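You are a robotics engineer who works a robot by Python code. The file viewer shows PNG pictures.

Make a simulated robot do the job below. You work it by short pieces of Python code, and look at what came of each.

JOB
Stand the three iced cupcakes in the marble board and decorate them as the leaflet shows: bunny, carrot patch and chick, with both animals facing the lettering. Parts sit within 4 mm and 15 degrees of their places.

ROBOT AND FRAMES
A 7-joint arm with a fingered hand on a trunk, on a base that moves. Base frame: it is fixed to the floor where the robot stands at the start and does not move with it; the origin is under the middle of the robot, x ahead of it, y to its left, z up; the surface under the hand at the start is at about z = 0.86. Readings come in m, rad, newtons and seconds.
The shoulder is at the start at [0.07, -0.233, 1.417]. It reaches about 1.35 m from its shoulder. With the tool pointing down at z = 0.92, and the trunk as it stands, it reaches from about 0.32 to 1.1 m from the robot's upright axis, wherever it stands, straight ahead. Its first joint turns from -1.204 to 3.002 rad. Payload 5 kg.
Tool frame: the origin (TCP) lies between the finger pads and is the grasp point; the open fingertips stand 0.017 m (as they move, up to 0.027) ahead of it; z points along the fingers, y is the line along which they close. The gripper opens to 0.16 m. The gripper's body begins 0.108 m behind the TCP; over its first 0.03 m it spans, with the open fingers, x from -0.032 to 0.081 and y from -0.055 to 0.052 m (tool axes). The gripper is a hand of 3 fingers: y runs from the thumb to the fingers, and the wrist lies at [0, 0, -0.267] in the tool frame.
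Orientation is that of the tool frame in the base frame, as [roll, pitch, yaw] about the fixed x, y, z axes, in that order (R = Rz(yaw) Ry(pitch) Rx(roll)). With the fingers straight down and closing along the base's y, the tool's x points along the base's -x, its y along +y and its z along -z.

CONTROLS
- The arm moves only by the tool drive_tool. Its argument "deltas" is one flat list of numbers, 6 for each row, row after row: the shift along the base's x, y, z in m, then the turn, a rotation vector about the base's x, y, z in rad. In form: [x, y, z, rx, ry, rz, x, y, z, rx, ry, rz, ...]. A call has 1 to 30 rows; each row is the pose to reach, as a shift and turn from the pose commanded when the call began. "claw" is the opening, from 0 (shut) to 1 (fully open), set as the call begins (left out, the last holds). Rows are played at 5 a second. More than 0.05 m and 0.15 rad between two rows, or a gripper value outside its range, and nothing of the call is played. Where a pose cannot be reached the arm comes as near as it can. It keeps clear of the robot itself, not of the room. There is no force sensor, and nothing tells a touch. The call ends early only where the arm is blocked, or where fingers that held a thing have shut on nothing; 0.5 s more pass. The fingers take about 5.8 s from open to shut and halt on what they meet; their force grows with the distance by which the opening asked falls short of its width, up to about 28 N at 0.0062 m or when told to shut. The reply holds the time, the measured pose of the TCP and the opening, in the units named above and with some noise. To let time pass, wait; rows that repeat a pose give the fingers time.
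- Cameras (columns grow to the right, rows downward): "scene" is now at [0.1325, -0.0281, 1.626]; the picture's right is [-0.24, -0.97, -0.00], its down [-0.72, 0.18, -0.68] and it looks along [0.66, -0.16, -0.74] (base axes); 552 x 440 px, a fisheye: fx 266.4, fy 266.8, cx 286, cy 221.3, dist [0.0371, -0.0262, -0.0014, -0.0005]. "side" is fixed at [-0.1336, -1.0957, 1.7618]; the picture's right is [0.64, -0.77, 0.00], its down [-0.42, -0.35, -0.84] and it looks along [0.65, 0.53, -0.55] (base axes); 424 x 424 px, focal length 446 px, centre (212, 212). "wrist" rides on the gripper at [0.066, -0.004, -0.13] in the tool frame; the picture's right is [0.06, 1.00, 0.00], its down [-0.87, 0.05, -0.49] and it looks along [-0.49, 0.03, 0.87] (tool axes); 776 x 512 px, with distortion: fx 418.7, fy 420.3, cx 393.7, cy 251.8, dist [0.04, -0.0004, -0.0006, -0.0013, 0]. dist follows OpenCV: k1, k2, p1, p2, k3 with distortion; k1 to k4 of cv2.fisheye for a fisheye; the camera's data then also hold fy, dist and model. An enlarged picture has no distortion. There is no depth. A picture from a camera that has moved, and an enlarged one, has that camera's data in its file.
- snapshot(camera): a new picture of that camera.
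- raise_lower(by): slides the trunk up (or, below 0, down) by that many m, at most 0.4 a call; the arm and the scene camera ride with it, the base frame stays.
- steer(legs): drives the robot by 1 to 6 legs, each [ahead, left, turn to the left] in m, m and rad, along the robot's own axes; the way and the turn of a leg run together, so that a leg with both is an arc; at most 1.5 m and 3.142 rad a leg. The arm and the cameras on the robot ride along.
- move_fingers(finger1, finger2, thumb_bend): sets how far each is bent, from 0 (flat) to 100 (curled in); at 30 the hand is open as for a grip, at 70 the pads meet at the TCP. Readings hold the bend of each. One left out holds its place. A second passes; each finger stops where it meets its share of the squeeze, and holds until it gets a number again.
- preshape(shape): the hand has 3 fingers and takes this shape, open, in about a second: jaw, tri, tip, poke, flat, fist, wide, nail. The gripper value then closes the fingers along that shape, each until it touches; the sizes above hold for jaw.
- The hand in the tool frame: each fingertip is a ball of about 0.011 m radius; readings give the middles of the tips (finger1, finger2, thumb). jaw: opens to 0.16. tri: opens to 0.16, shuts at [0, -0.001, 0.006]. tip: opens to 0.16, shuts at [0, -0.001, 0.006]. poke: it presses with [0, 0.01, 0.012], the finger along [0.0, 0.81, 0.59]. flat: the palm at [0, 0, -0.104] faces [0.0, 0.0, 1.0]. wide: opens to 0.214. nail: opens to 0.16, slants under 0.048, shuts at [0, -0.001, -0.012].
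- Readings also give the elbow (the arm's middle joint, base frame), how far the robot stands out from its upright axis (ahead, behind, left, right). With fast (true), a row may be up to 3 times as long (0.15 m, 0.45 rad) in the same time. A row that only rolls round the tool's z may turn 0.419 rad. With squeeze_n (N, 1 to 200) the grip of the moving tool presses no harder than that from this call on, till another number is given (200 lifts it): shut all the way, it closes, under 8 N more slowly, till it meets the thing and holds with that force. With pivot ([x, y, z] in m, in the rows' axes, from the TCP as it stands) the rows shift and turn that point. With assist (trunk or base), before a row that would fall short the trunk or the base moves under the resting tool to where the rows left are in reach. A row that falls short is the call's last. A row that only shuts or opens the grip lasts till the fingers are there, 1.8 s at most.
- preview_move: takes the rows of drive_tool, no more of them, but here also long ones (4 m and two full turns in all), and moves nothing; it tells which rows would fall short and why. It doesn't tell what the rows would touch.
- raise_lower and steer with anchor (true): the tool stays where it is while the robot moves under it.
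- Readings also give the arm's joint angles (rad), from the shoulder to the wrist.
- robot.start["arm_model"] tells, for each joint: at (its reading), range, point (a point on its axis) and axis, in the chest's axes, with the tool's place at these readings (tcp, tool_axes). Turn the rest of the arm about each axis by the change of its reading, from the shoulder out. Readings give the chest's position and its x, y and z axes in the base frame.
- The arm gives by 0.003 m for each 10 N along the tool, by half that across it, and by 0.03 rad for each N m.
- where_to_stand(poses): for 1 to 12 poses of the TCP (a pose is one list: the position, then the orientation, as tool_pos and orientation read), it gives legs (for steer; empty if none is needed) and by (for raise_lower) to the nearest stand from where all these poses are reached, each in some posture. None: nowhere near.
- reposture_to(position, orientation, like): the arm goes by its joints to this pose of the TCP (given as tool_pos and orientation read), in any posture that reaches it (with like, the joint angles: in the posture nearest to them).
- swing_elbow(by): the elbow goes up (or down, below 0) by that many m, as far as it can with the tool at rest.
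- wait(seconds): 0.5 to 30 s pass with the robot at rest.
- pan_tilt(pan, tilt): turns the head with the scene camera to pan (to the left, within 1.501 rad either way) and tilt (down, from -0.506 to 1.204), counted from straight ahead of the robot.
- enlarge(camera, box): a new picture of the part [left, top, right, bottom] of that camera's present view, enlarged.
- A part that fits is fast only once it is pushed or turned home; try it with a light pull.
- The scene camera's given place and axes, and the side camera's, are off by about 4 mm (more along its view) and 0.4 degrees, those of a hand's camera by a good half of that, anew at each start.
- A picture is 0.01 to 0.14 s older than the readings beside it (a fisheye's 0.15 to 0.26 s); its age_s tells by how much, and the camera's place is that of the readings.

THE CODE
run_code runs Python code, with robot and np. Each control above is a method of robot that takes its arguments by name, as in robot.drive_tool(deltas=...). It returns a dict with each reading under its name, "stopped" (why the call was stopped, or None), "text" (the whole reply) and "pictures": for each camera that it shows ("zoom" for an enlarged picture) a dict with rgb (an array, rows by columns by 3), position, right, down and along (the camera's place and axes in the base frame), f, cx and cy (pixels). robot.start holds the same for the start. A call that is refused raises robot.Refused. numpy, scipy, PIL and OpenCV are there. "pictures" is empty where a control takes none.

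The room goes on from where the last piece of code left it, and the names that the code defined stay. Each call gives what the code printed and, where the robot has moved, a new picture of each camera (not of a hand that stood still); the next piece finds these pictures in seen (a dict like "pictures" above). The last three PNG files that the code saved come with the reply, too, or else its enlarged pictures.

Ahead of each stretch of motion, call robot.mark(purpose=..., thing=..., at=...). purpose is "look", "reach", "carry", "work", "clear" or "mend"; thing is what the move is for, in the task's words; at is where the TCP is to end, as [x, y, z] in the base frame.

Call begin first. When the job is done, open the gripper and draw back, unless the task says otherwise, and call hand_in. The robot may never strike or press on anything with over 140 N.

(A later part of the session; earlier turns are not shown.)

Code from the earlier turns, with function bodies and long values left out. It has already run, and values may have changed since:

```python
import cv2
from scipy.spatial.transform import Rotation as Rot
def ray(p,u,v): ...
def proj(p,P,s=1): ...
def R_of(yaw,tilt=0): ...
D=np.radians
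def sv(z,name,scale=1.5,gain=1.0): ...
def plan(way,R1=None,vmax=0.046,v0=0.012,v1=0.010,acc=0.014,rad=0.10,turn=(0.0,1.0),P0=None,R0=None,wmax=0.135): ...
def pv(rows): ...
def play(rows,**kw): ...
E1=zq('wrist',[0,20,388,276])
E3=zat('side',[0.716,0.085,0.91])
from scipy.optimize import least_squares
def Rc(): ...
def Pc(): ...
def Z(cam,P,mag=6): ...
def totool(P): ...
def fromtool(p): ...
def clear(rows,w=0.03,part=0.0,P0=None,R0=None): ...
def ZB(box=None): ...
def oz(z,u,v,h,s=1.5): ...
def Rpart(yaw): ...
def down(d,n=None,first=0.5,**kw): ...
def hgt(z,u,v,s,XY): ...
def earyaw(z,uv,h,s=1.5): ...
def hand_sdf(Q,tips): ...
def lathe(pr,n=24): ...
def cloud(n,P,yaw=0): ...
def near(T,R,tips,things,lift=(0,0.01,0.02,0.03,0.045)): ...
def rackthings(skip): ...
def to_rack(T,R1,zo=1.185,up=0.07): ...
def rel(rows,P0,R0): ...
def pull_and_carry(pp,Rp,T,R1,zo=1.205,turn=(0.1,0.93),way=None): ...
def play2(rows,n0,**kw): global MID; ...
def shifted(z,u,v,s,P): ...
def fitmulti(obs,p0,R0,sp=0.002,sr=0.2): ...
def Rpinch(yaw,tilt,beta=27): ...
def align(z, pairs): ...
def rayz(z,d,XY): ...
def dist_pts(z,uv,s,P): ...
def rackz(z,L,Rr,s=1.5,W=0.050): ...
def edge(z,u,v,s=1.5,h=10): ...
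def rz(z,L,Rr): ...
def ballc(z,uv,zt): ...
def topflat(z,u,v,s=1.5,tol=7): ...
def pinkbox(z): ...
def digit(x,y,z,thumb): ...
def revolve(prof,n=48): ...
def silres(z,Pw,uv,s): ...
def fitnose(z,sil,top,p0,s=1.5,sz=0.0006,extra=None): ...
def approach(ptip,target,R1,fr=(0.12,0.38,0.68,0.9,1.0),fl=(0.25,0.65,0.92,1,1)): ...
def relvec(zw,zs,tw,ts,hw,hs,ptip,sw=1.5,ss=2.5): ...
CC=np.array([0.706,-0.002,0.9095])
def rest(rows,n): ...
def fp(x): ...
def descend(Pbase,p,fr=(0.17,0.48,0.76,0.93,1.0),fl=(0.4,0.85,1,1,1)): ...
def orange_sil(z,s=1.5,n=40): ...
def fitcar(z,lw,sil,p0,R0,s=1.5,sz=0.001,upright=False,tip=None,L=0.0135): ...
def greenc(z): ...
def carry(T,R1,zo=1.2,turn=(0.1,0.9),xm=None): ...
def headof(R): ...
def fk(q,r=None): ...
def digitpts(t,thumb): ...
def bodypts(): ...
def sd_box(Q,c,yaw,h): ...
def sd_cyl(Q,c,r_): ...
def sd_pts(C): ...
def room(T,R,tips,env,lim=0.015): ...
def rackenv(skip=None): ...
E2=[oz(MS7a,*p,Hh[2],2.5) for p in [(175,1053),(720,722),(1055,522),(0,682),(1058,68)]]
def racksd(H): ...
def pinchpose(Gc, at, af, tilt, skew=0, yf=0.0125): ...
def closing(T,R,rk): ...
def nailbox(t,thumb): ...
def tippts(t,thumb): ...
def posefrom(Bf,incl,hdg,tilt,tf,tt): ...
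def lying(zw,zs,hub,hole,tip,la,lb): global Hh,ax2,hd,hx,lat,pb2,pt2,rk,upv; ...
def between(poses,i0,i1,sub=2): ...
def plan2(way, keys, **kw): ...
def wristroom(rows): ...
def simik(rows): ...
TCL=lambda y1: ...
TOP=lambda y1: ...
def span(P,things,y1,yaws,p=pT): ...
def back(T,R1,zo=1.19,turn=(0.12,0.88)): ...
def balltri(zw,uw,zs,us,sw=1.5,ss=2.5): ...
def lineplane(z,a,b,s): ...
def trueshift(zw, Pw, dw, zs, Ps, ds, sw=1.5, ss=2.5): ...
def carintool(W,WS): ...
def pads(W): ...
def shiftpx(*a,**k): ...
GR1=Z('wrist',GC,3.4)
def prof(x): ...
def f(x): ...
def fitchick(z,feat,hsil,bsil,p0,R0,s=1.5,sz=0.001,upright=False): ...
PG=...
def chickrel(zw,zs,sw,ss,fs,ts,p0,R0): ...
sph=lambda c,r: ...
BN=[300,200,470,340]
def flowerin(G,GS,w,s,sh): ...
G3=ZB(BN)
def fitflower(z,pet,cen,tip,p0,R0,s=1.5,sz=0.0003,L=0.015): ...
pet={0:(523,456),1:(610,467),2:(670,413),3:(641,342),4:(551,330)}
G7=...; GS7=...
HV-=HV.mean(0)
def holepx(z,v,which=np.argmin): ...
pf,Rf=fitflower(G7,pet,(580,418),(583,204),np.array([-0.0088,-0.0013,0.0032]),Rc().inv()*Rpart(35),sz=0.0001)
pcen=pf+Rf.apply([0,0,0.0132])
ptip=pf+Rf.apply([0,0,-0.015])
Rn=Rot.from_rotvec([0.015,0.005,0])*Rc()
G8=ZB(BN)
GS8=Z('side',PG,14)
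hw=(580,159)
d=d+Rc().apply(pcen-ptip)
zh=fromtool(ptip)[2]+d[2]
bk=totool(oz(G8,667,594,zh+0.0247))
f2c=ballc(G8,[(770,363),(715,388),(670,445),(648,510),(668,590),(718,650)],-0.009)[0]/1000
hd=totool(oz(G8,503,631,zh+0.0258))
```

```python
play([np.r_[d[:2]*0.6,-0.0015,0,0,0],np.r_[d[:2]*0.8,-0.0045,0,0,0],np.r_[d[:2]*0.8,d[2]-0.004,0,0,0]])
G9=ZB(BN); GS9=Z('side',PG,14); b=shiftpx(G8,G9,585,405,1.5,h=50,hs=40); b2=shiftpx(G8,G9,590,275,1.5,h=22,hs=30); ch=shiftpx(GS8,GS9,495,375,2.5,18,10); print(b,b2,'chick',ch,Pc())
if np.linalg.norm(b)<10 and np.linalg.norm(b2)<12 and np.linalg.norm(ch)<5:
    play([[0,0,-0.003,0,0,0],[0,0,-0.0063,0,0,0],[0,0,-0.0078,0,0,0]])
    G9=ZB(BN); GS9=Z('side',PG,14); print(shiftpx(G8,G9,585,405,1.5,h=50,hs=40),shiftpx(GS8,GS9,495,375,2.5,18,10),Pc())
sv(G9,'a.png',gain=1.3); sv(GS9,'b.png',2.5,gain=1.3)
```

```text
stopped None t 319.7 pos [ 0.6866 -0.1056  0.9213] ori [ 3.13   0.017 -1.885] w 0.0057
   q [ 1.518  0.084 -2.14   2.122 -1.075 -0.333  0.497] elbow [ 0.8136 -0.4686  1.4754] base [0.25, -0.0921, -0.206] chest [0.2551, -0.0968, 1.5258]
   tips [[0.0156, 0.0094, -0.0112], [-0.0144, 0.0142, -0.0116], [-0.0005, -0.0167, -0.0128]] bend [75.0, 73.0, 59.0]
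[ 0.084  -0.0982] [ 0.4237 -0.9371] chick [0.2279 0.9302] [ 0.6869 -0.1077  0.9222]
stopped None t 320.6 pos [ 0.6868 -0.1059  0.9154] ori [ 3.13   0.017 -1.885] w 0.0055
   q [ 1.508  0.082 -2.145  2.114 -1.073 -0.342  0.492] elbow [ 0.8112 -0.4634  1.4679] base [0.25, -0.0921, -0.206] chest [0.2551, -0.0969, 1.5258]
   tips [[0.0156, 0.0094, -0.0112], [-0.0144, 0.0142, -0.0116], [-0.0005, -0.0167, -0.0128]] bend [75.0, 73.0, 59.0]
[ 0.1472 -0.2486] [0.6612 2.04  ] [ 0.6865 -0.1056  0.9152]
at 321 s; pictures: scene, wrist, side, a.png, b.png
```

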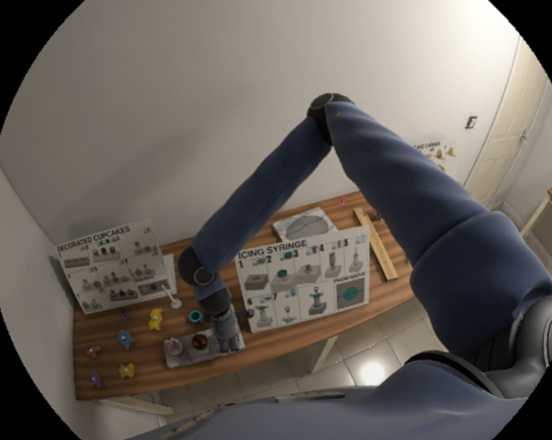

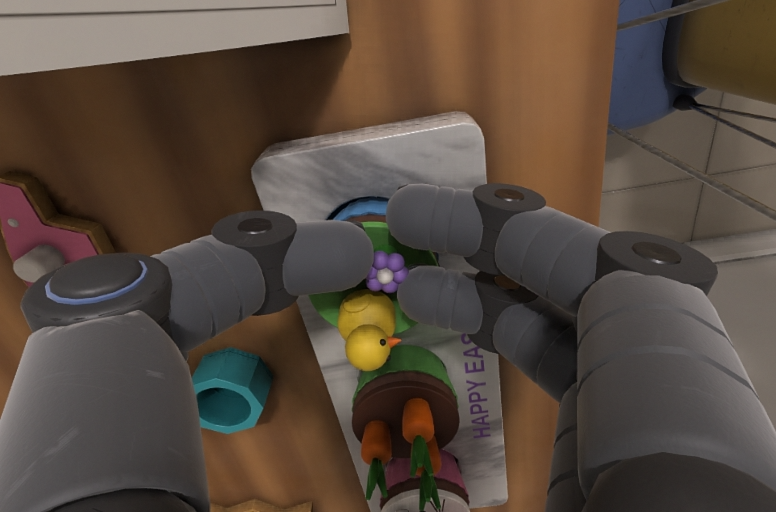

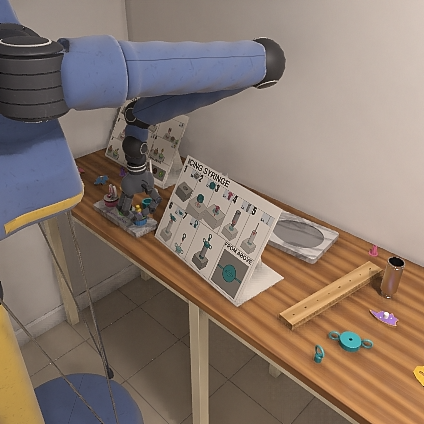

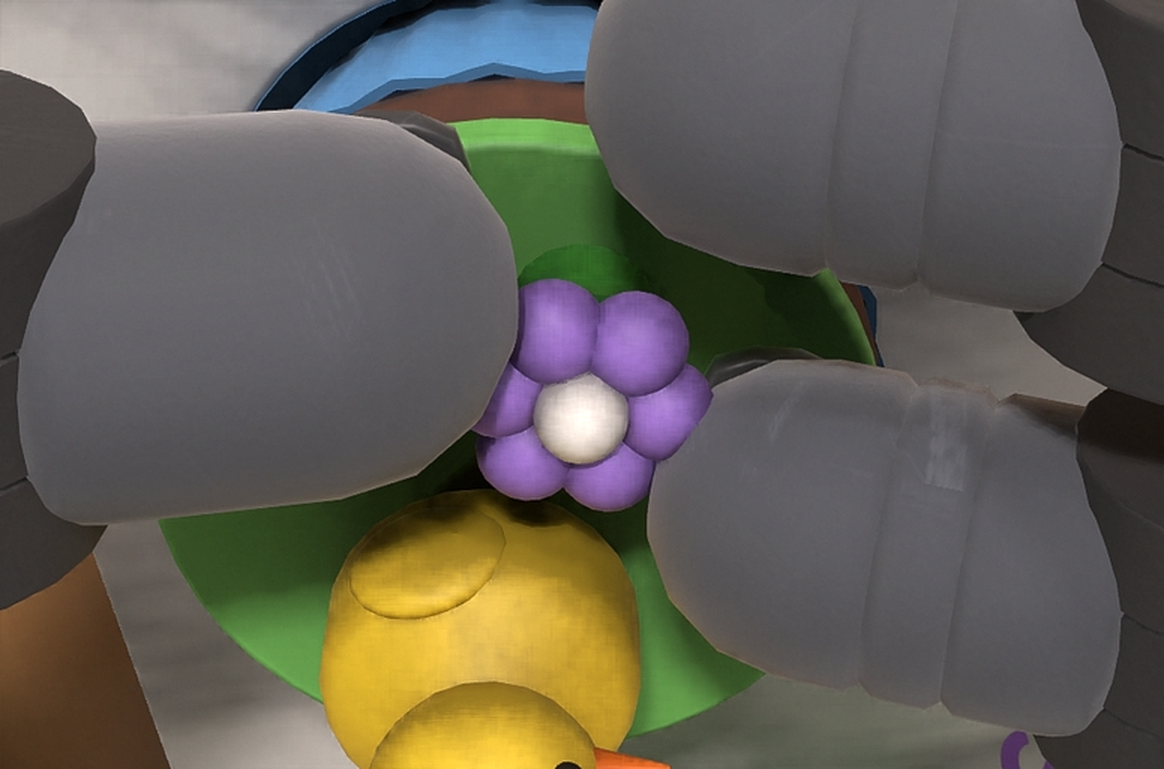

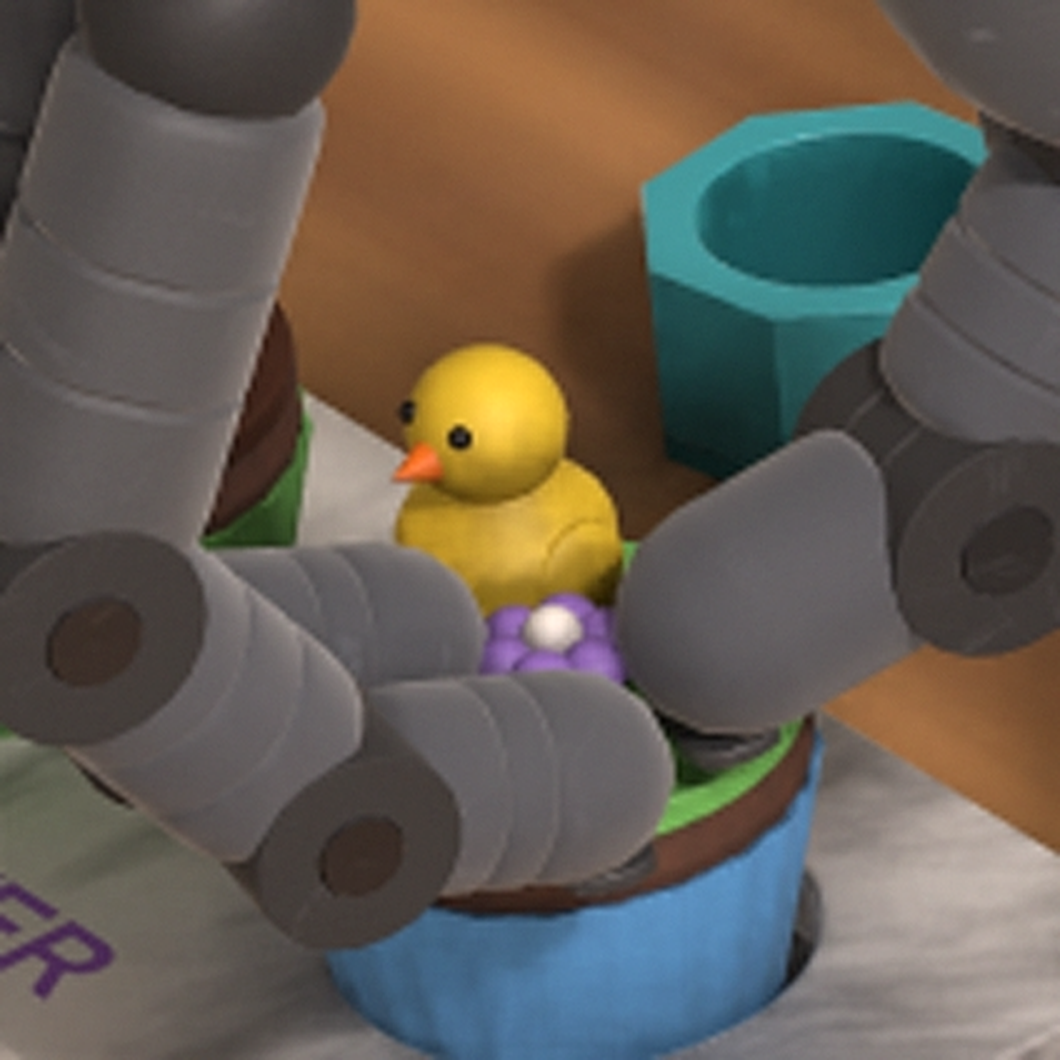

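```python
robot.mark(purpose='clear',thing='flower',at=[0.66,-0.08,1.12])
play([[0,0,0,0,0,0]],claw=0.15)
G10=ZB(BN); GS10=Z('side',PG,14); sv(G10,'a.png',gain=1.3); sv(GS10,'b.png',2.5,gain=1.3)
```

```text
stopped None t 321.9 pos [ 0.6858 -0.105   0.9148] ori [ 3.13   0.017 -1.885] w 0.0231
   q [ 1.508  0.084 -2.145  2.114 -1.072 -0.342  0.49 ] elbow [ 0.8162 -0.4664  1.4703] base [0.25, -0.0921, -0.206] chest [0.255, -0.0968, 1.5258]
   tips [[0.0149, 0.0224, -0.0109], [-0.0146, 0.0234, -0.0126], [-0.0001, -0.0236, -0.0131]] bend [70.0, 69.0, 54.0]
at 322 s; pictures: scene, wrist, side, a.png, b.png
```

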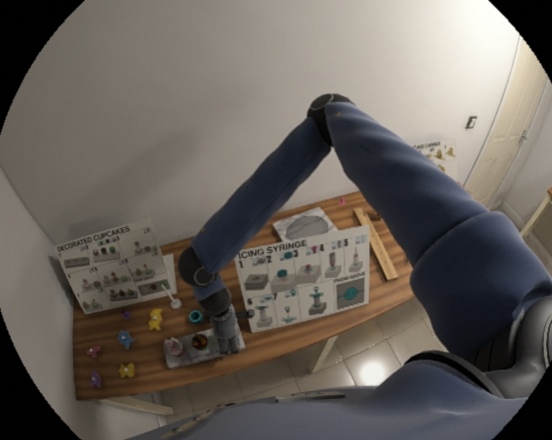

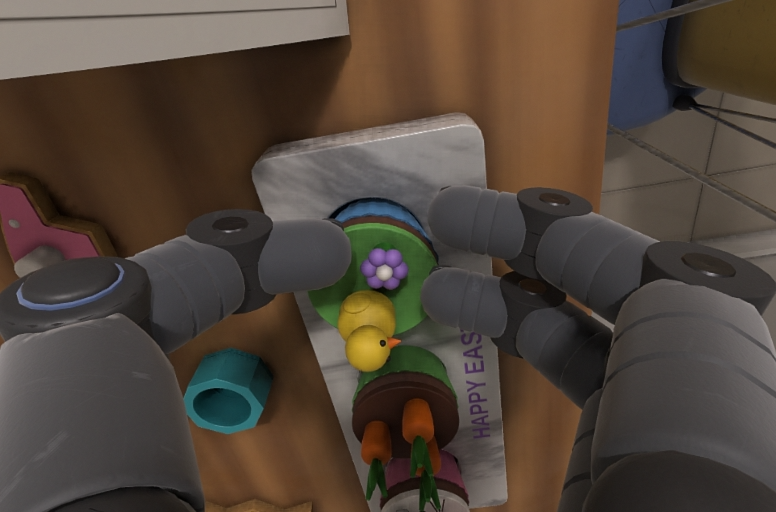

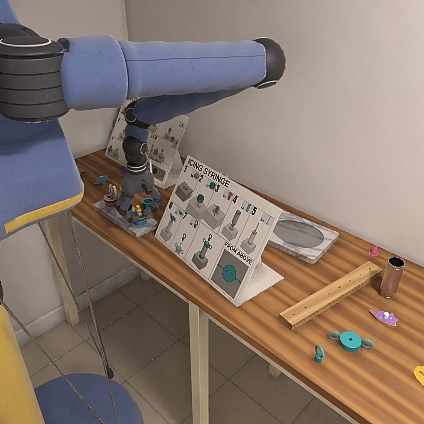

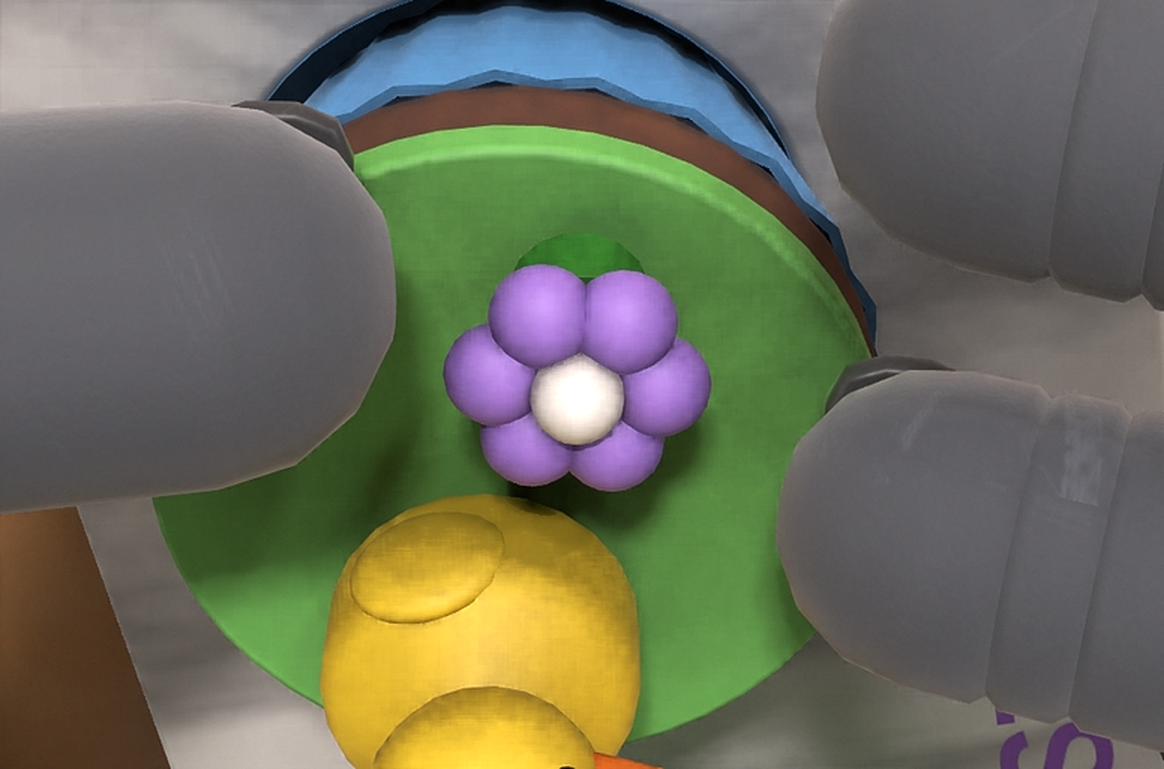

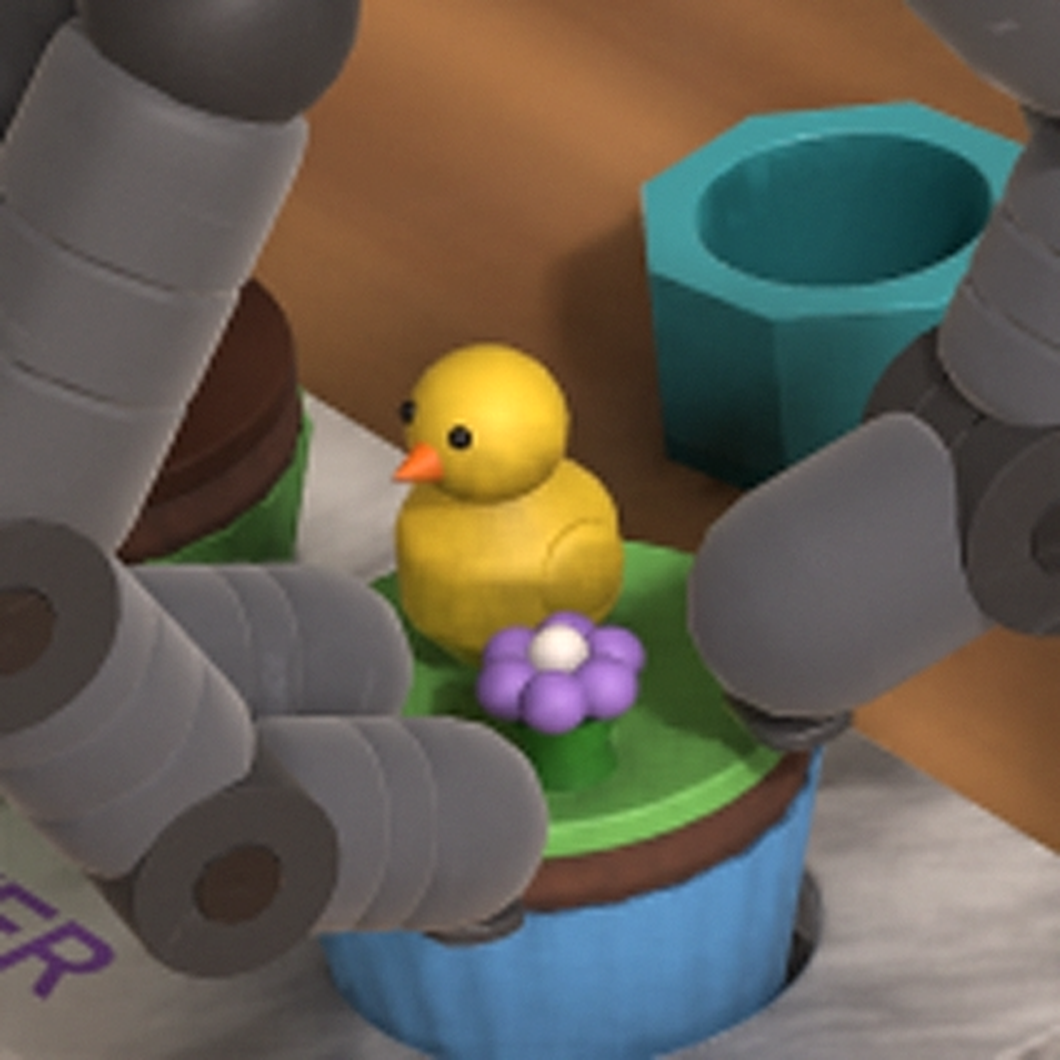

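```python
def petals(z,zh=0.9206):
    im=np.asarray(z['rgb']).astype(float); m=((im[...,2]>im[...,1]*1.15)&(im[...,0]>im[...,1]*1.05)&(im[...,2]>40)).astype(np.uint8)
    cn=max(cv2.findContours(m,cv2.RETR_EXTERNAL,cv2.CHAIN_APPROX_NONE)[0],key=cv2.contourArea)[:,0].astype(float)
    o_=np.array(z['position']); Rr=np.array([ray(z,*q)[1] for q in cn[::2]]); c0=oz(z,*(cn.mean(0)),zh,1)
    def f(x):
        C=np.array([np.r_[c0[:2]+x[:2]*1e-3+x[3]*1e-3*np.array([np.cos(D(x[2]+60*i)),np.sin(D(x[2]+60*i))]),zh] for i in range(6)])-o_
        return np.min([np.linalg.norm(np.cross(Rr,c),axis=1) for c in C],axis=0)*1000-x[4]
    o=min((least_squares(f,[0,0,a,5.3,3.2],loss='soft_l1',f_scale=0.1) for a in (0,15,30,45)),key=lambda o:o.cost); print('heading',round(o.x[2]%60,1),o.x[3:],np.sqrt(np.mean(o.fun**2)),c0[:2]+o.x[:2]*1e-3); return o.x[2]%60
h=petals(G10); petals(G3,0.8912)
BE=ZB([230,90,560,512]); sv(BE,'a.png',2,1.3)
```

```text
heading 40.5 [5.2337 3.2623] 0.052282260292449916 [ 0.6911 -0.0978]
heading 9.2 [5.1885 3.2478] 0.0494945346536509 [ 0.7521 -0.75  ]
at 322 s; pictures: a.png
```

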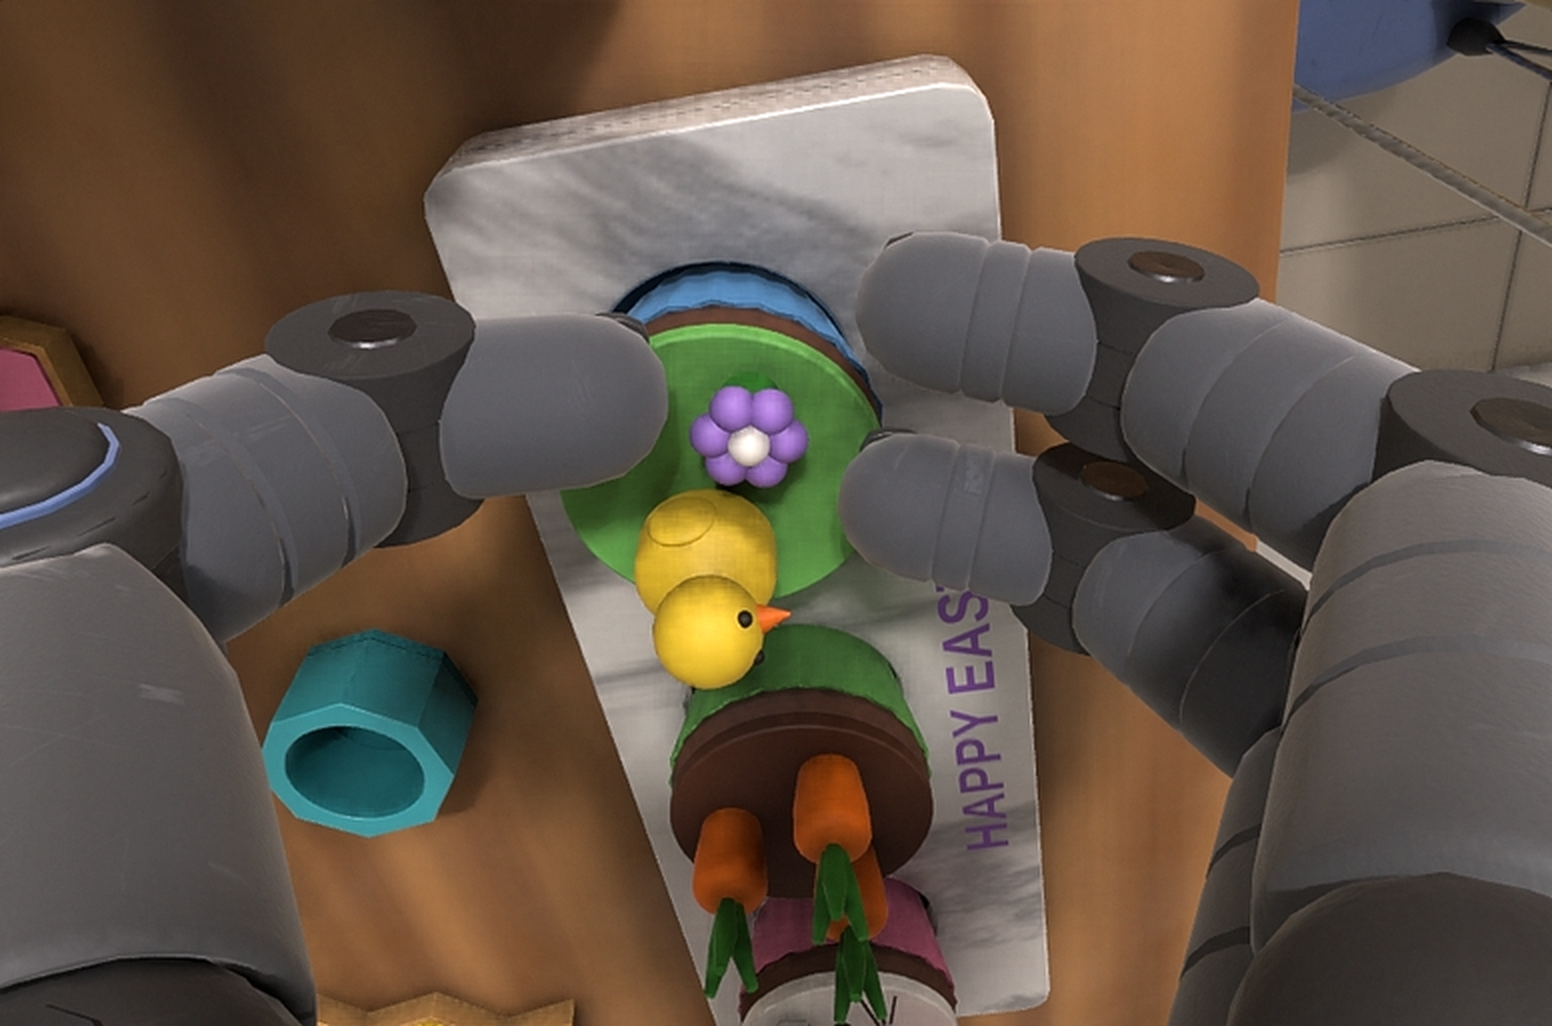

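```python
ya=[np.degrees(np.arctan2(*(oz(BE,*b_,0.880,2)-oz(BE,*a_,0.880,2))[[1,0]]))-90 for a_,b_ in (((428,225),(716,1024)),((995,130),(1049,995)))]; print('board yaw',ya,'flower off',h-30-np.mean(ya))
robot.mark(purpose='mend',thing='flower',at=list(map(float,Pc())))
play([[0,0,-0.0008,0,0,0]],claw=0.03,squeeze_n=3)
G11=ZB(BN); GS11=Z('side',PG,14); sv(G11,'a.png',gain=1.3); sv(GS11,'b.png',2.5,gain=1.3)
```

```text
board yaw [np.float64(-4.750335493755699), np.float64(-4.726796186822725)] flower off 15.193137075344701
stopped None t 322.9 pos [ 0.6862 -0.1053  0.9148] ori [ 3.13   0.017 -1.885] w 0.011
   q [ 1.508  0.082 -2.147  2.112 -1.072 -0.344  0.489] elbow [ 0.8162 -0.4664  1.4703] base [0.25, -0.0921, -0.206] chest [0.255, -0.0968, 1.5258]
   tips [[0.0156, 0.0158, -0.0122], [-0.0155, 0.0152, -0.0125], [-0.0005, -0.0179, -0.0139]] bend [73.0, 73.0, 58.0]
at 323 s; pictures: scene, wrist, side, a.png, b.png
```

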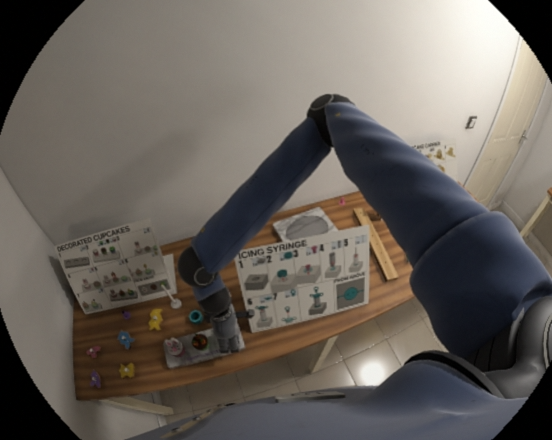

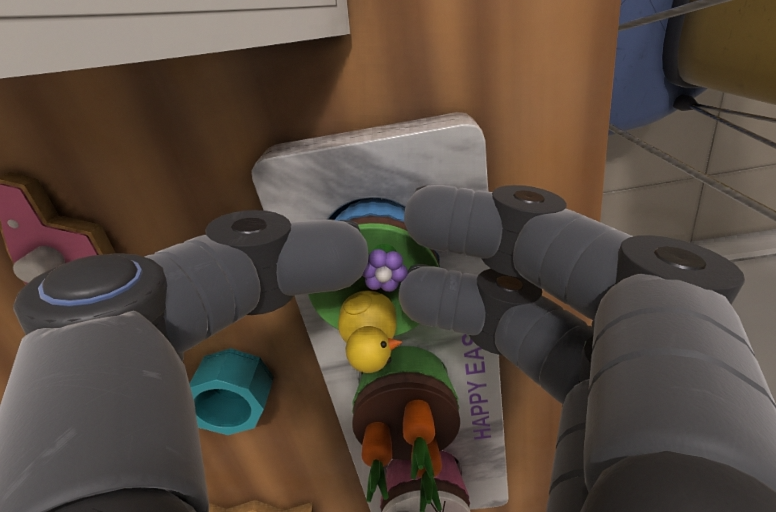

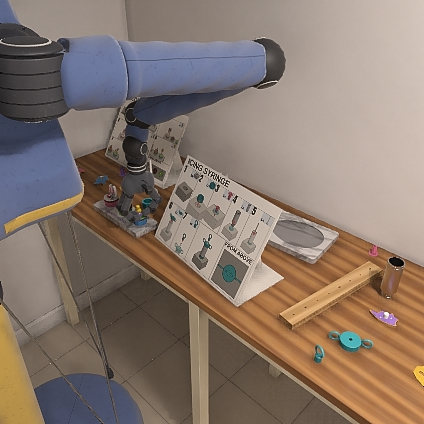

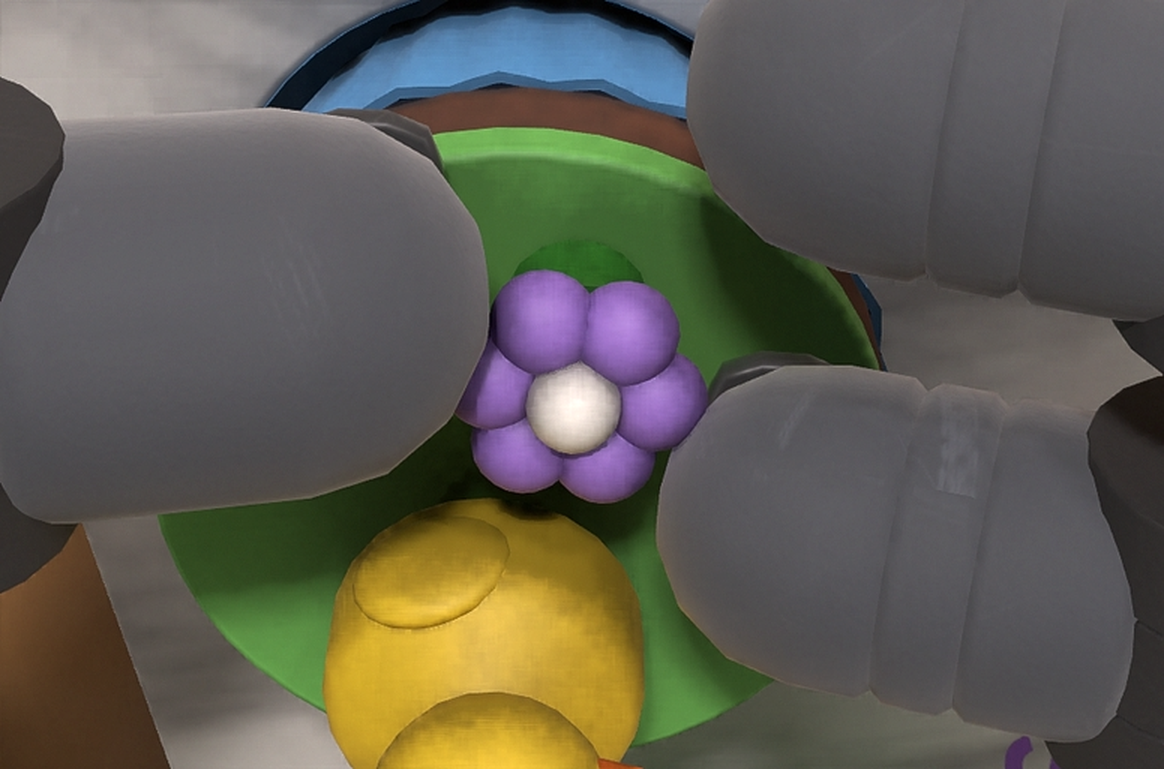

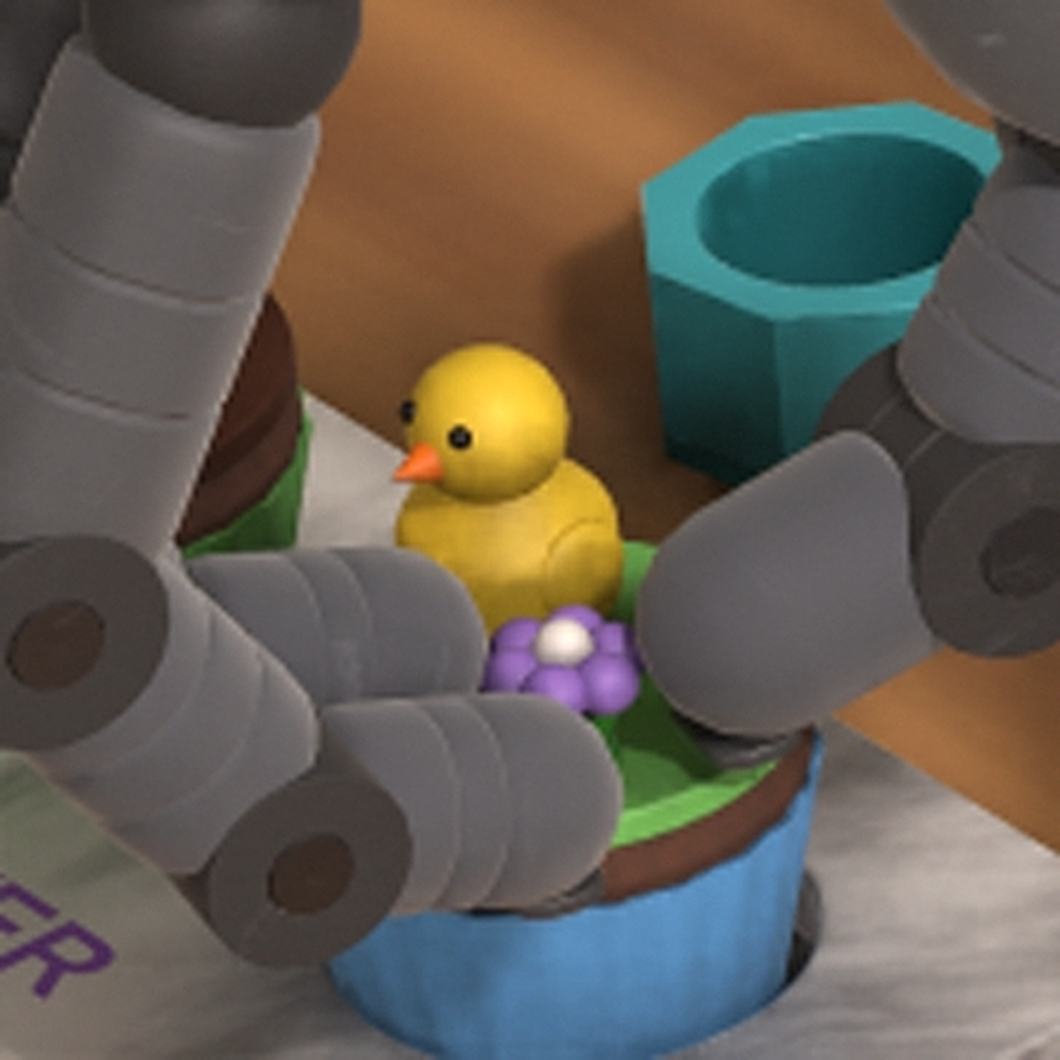

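```python
pax=np.array([-0.0082,-0.0014,0.0]); Rn=Rpart(-10)*Rc()
play(approach(pax,fromtool(pax)+[0,-0.0002,0],Rn,fr=(0,0,0,0,1),fl=(0.05,0.25,0.6,0.9,1)))
G12=ZB(BN); GS12=Z('side',PG,14); print('chick',shiftpx(GS10,GS12,480,420,2.5,30,10))
robot.mark(purpose='clear',thing='flower',at=[0.66,-0.08,1.12])
play([[0,0,0,0,0,0]],claw=0.15)
G13=ZB(BN); GS13=Z('side',PG,14); sv(G12,'a.png',gain=1.3); sv(G13,'b.png',gain=1.3); sv(GS13,'c.png',2.5,gain=1.3)
h=petals(G13); print('flower off',h-30-np.mean(ya),'chick',shiftpx(GS10,GS13,480,420,2.5,30,10),'flower',shiftpx(GS10,GS13,560,655,2.5,14,12))
```

```text
stopped None t 324.3 pos [ 0.6853 -0.1053  0.9132] ori [ 3.129  0.018 -2.061] w 0.0086
   q [ 1.492  0.094 -2.131  2.115 -1.089 -0.358  0.663] elbow [ 0.8104 -0.4739  1.4618] base [0.25, -0.0921, -0.206] chest [0.255, -0.0968, 1.5258]
   tips [[0.0149, 0.0124, -0.0136], [-0.0148, 0.0139, -0.0113], [-0.0001, -0.0178, -0.0125]] bend [74.0, 73.0, 58.0]
chick [ 0.5846 -0.3551]
stopped None t 325.5 pos [ 0.6853 -0.1052  0.9132] ori [ 3.13   0.02  -2.059] w 0.0219
   q [ 1.492  0.093 -2.131  2.115 -1.089 -0.358  0.661] elbow [ 0.8104 -0.4739  1.4618] base [0.25, -0.0921, -0.206] chest [0.255, -0.0968, 1.5258]
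   tips [[0.0154, 0.0221, -0.0123], [-0.0146, 0.0232, -0.0108], [-0.0005, -0.0241, -0.0128]] bend [70.0, 69.0, 54.0]
heading 28.1 [5.2598 3.2704] 0.05535919850096888 [ 0.6924 -0.0985]
flower off 2.8680153289034322 chick [0.6275 0.1527] flower [ 9.3837 -1.3277]
at 326 s; pictures: scene, wrist, side, a.png, b.png, c.png
```

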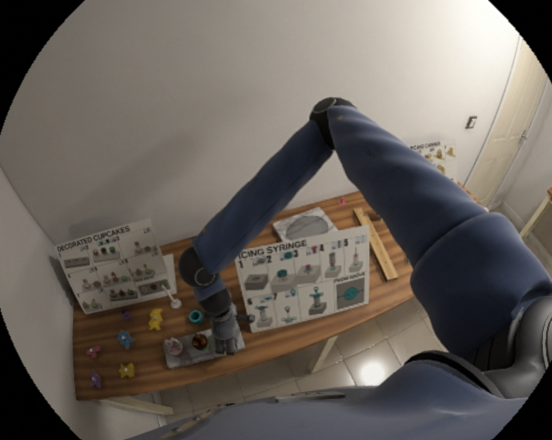

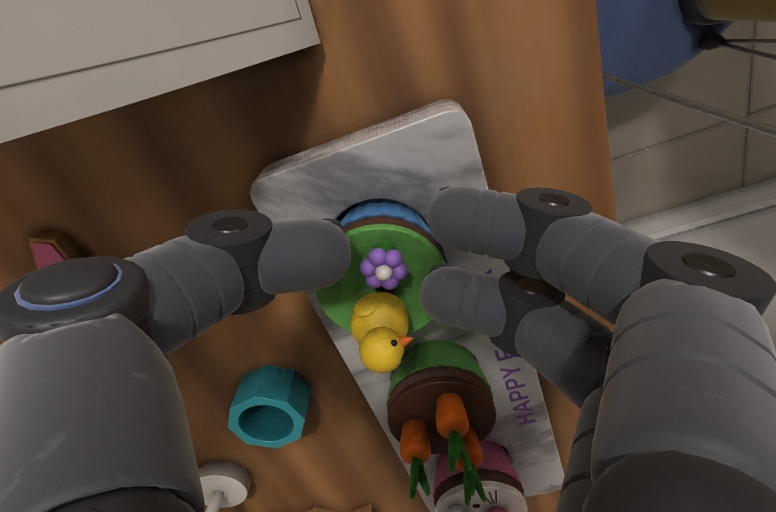

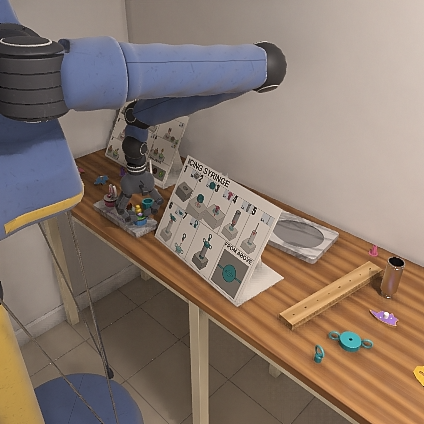

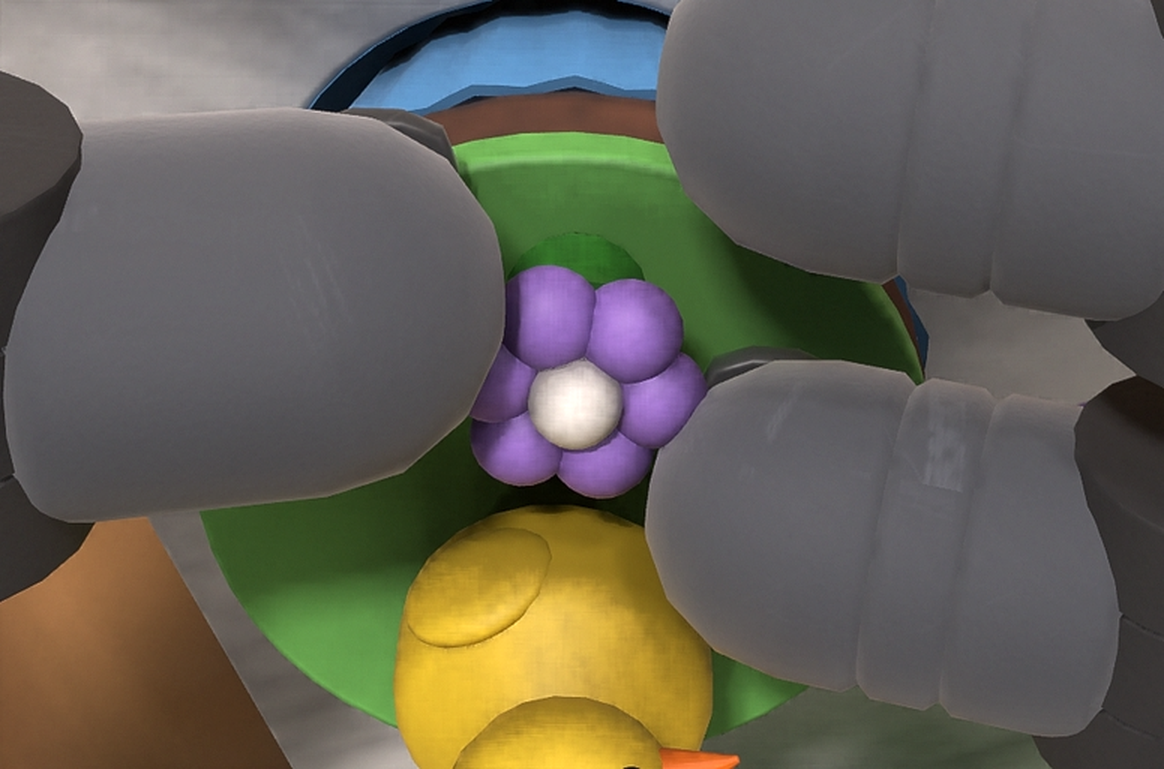

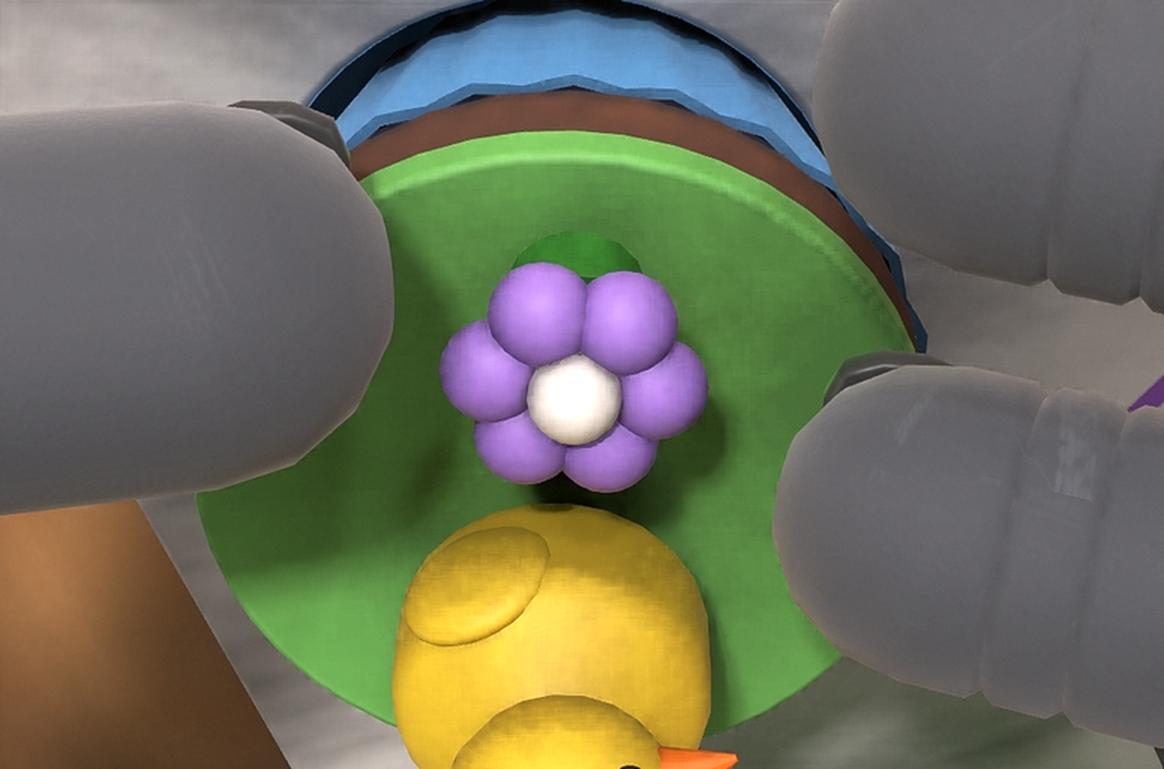

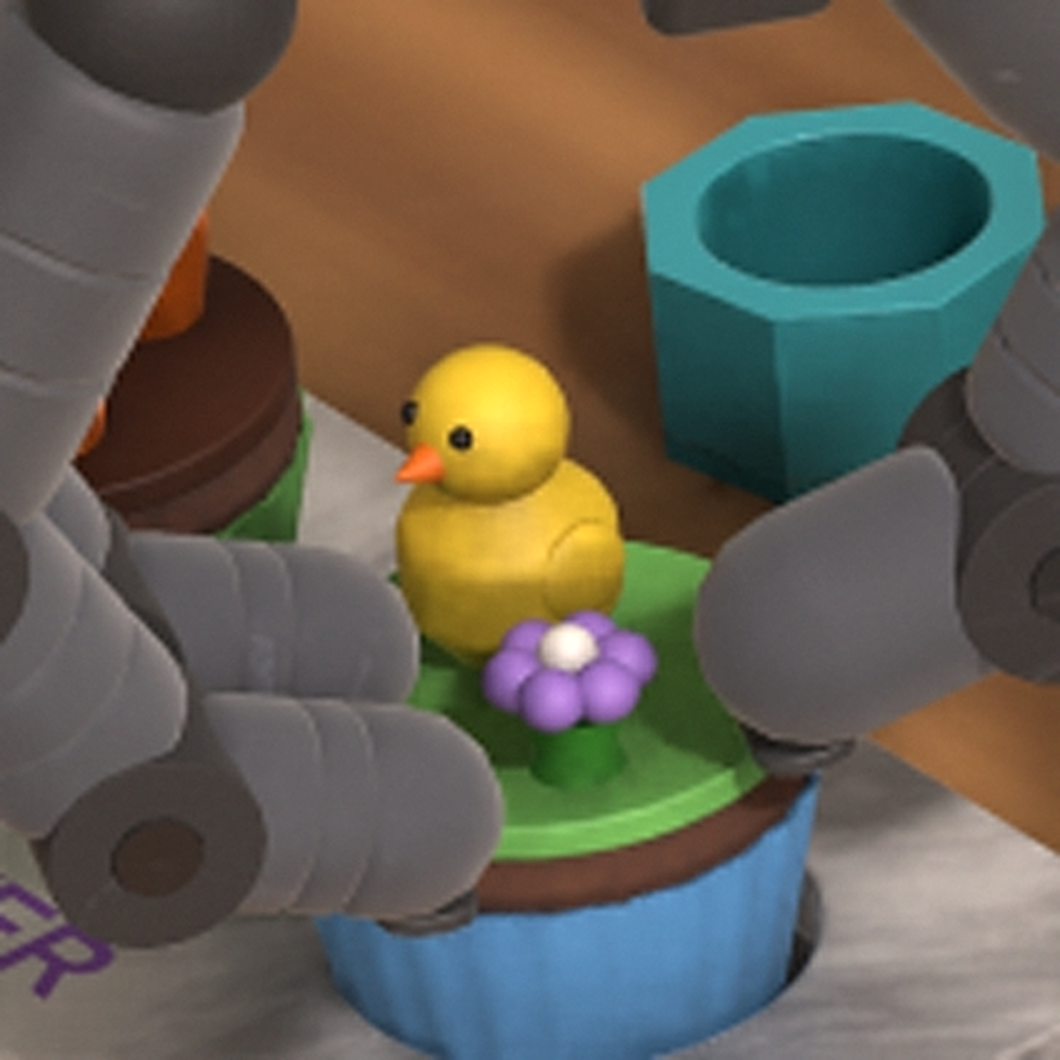

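```python
s=Rc().apply([0.001,0,0])
rows=np.array([np.r_[s*k+[0,0,z],0,0,0] for k,z in ((0.5,0.003),(1,0.012),(1,0.03),(1,0.055),(1,0.08))])
T=np.array([0.665,-0.09,1.12]); clear(np.zeros((1,6)),0.16,0,T,R_of(D(62))); clear(np.zeros((1,6)),0.16,0,Pc()+[0,0,0.08],R_of(D(62)))
robot.mark(purpose='clear',thing='flower',at=list(map(float,T)))
play(rows)
rows=plan([T],R_of(D(62)),v0=0.015,v1=0.008,vmax=0.03); c=clear(rows,0.16)
assert c>0.02
play(rows,claw=1.0,squeeze_n=200)
E1=Z('side',CC+[0,0,0.012],6); sv(E1,'a.png',2.5,1.2); E2=Z('wrist',CC,2.2); sv(E2,'b.png',2,1.3); E3=Z('scene',CC+[0,0,0.01],6); sv(E3,'c.png',2,1.3)
```

```text
clearance {'syr': 0.071, 'cupl': 0.319, 'plunger': 0.241, 'barrel': 0.734}
clearance {'syr': 0.016, 'cupl': 0.267, 'plunger': 0.215, 'barrel': 0.7}
stopped None t 327.0 pos [ 0.6853 -0.1063  0.9963] ori [ 3.13   0.022 -2.059] w 0.0221
   q [ 1.607  0.108 -2.046  2.222 -1.145 -0.257  0.756] elbow [ 0.813  -0.4787  1.5277] base [0.25, -0.0921, -0.206] chest [0.2551, -0.0967, 1.5242]
   tips [[0.0154, 0.0221, -0.0123], [-0.0146, 0.0232, -0.0108], [-0.0005, -0.0241, -0.0128]] bend [70.0, 69.0, 54.0]
clearance {'syr': 0.014, 'cupl': 0.268, 'plunger': 0.217, 'barrel': 0.698}
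Traceback (most recent call last):
  File "code252", line 7, in <module>
    assert c>0.02
           ^^^^^^
AssertionError
at 327 s; pictures: scene, wrist, side
```

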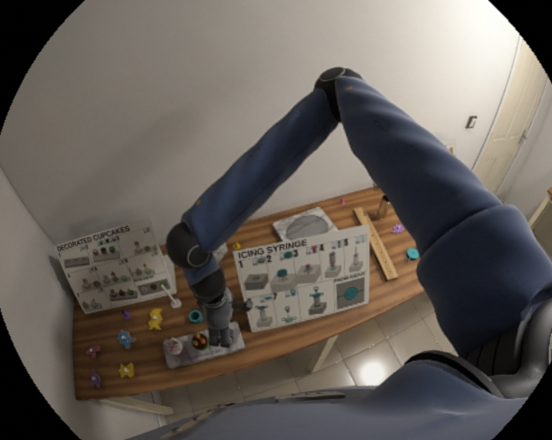

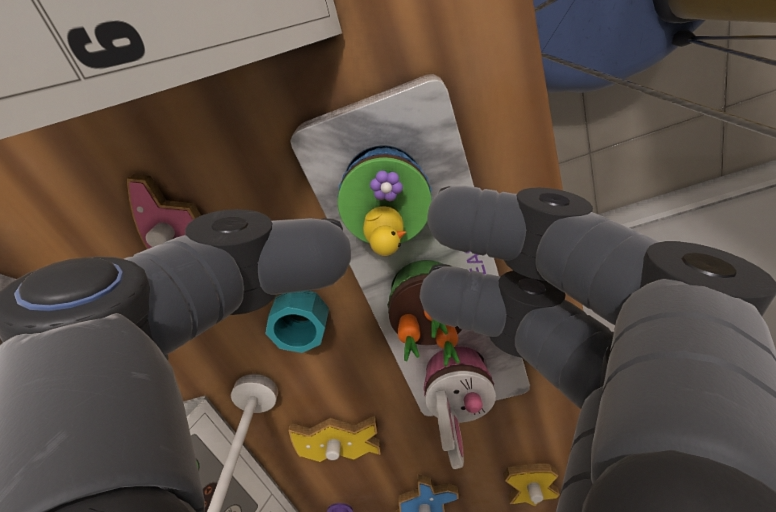

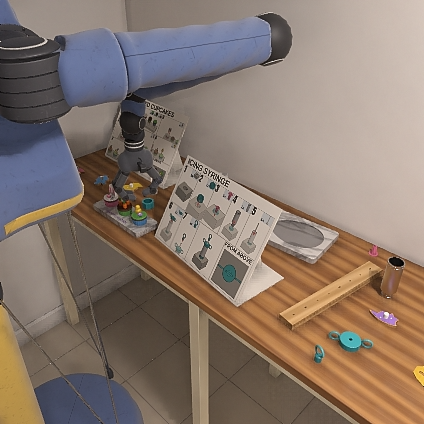

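```python
T=np.array([0.655,-0.08,1.12]); rows=plan([T],R_of(D(62)),v0=0.015,v1=0.008,vmax=0.03); c=clear(rows,0.12); t=pv(rows)
assert c>0.02 and 'fall short: row' not in t
robot.mark(purpose='clear',thing='flower',at=list(map(float,T)))
play(rows,claw=0.75,squeeze_n=200)
E1=Z('side',CC+[0,0,0.012],6); sv(E1,'a.png',2.5,1.2); E2=Z('wrist',CC+[0,-0.015,0],1.8); sv(E2,'b.png',2,1.3); E3=Z('scene',CC+[0,0,0.01],6); sv(E3,'c.png',2,1.3)
```

```text
clearance {'syr': 0.02, 'cupl': 0.275, 'plunger': 0.218, 'barrel': 0.711}
6 rows: every row is in reach
Traceback (most recent call last):
  File "code253", line 2, in <module>
    assert c>0.02 and 'fall short: row' not in t
           ^^^^^^^^^^^^^^^^^^^^^^^^^^^^^^^^^^^^^
AssertionError
at 327 s; pictures: scene, wrist, side
```

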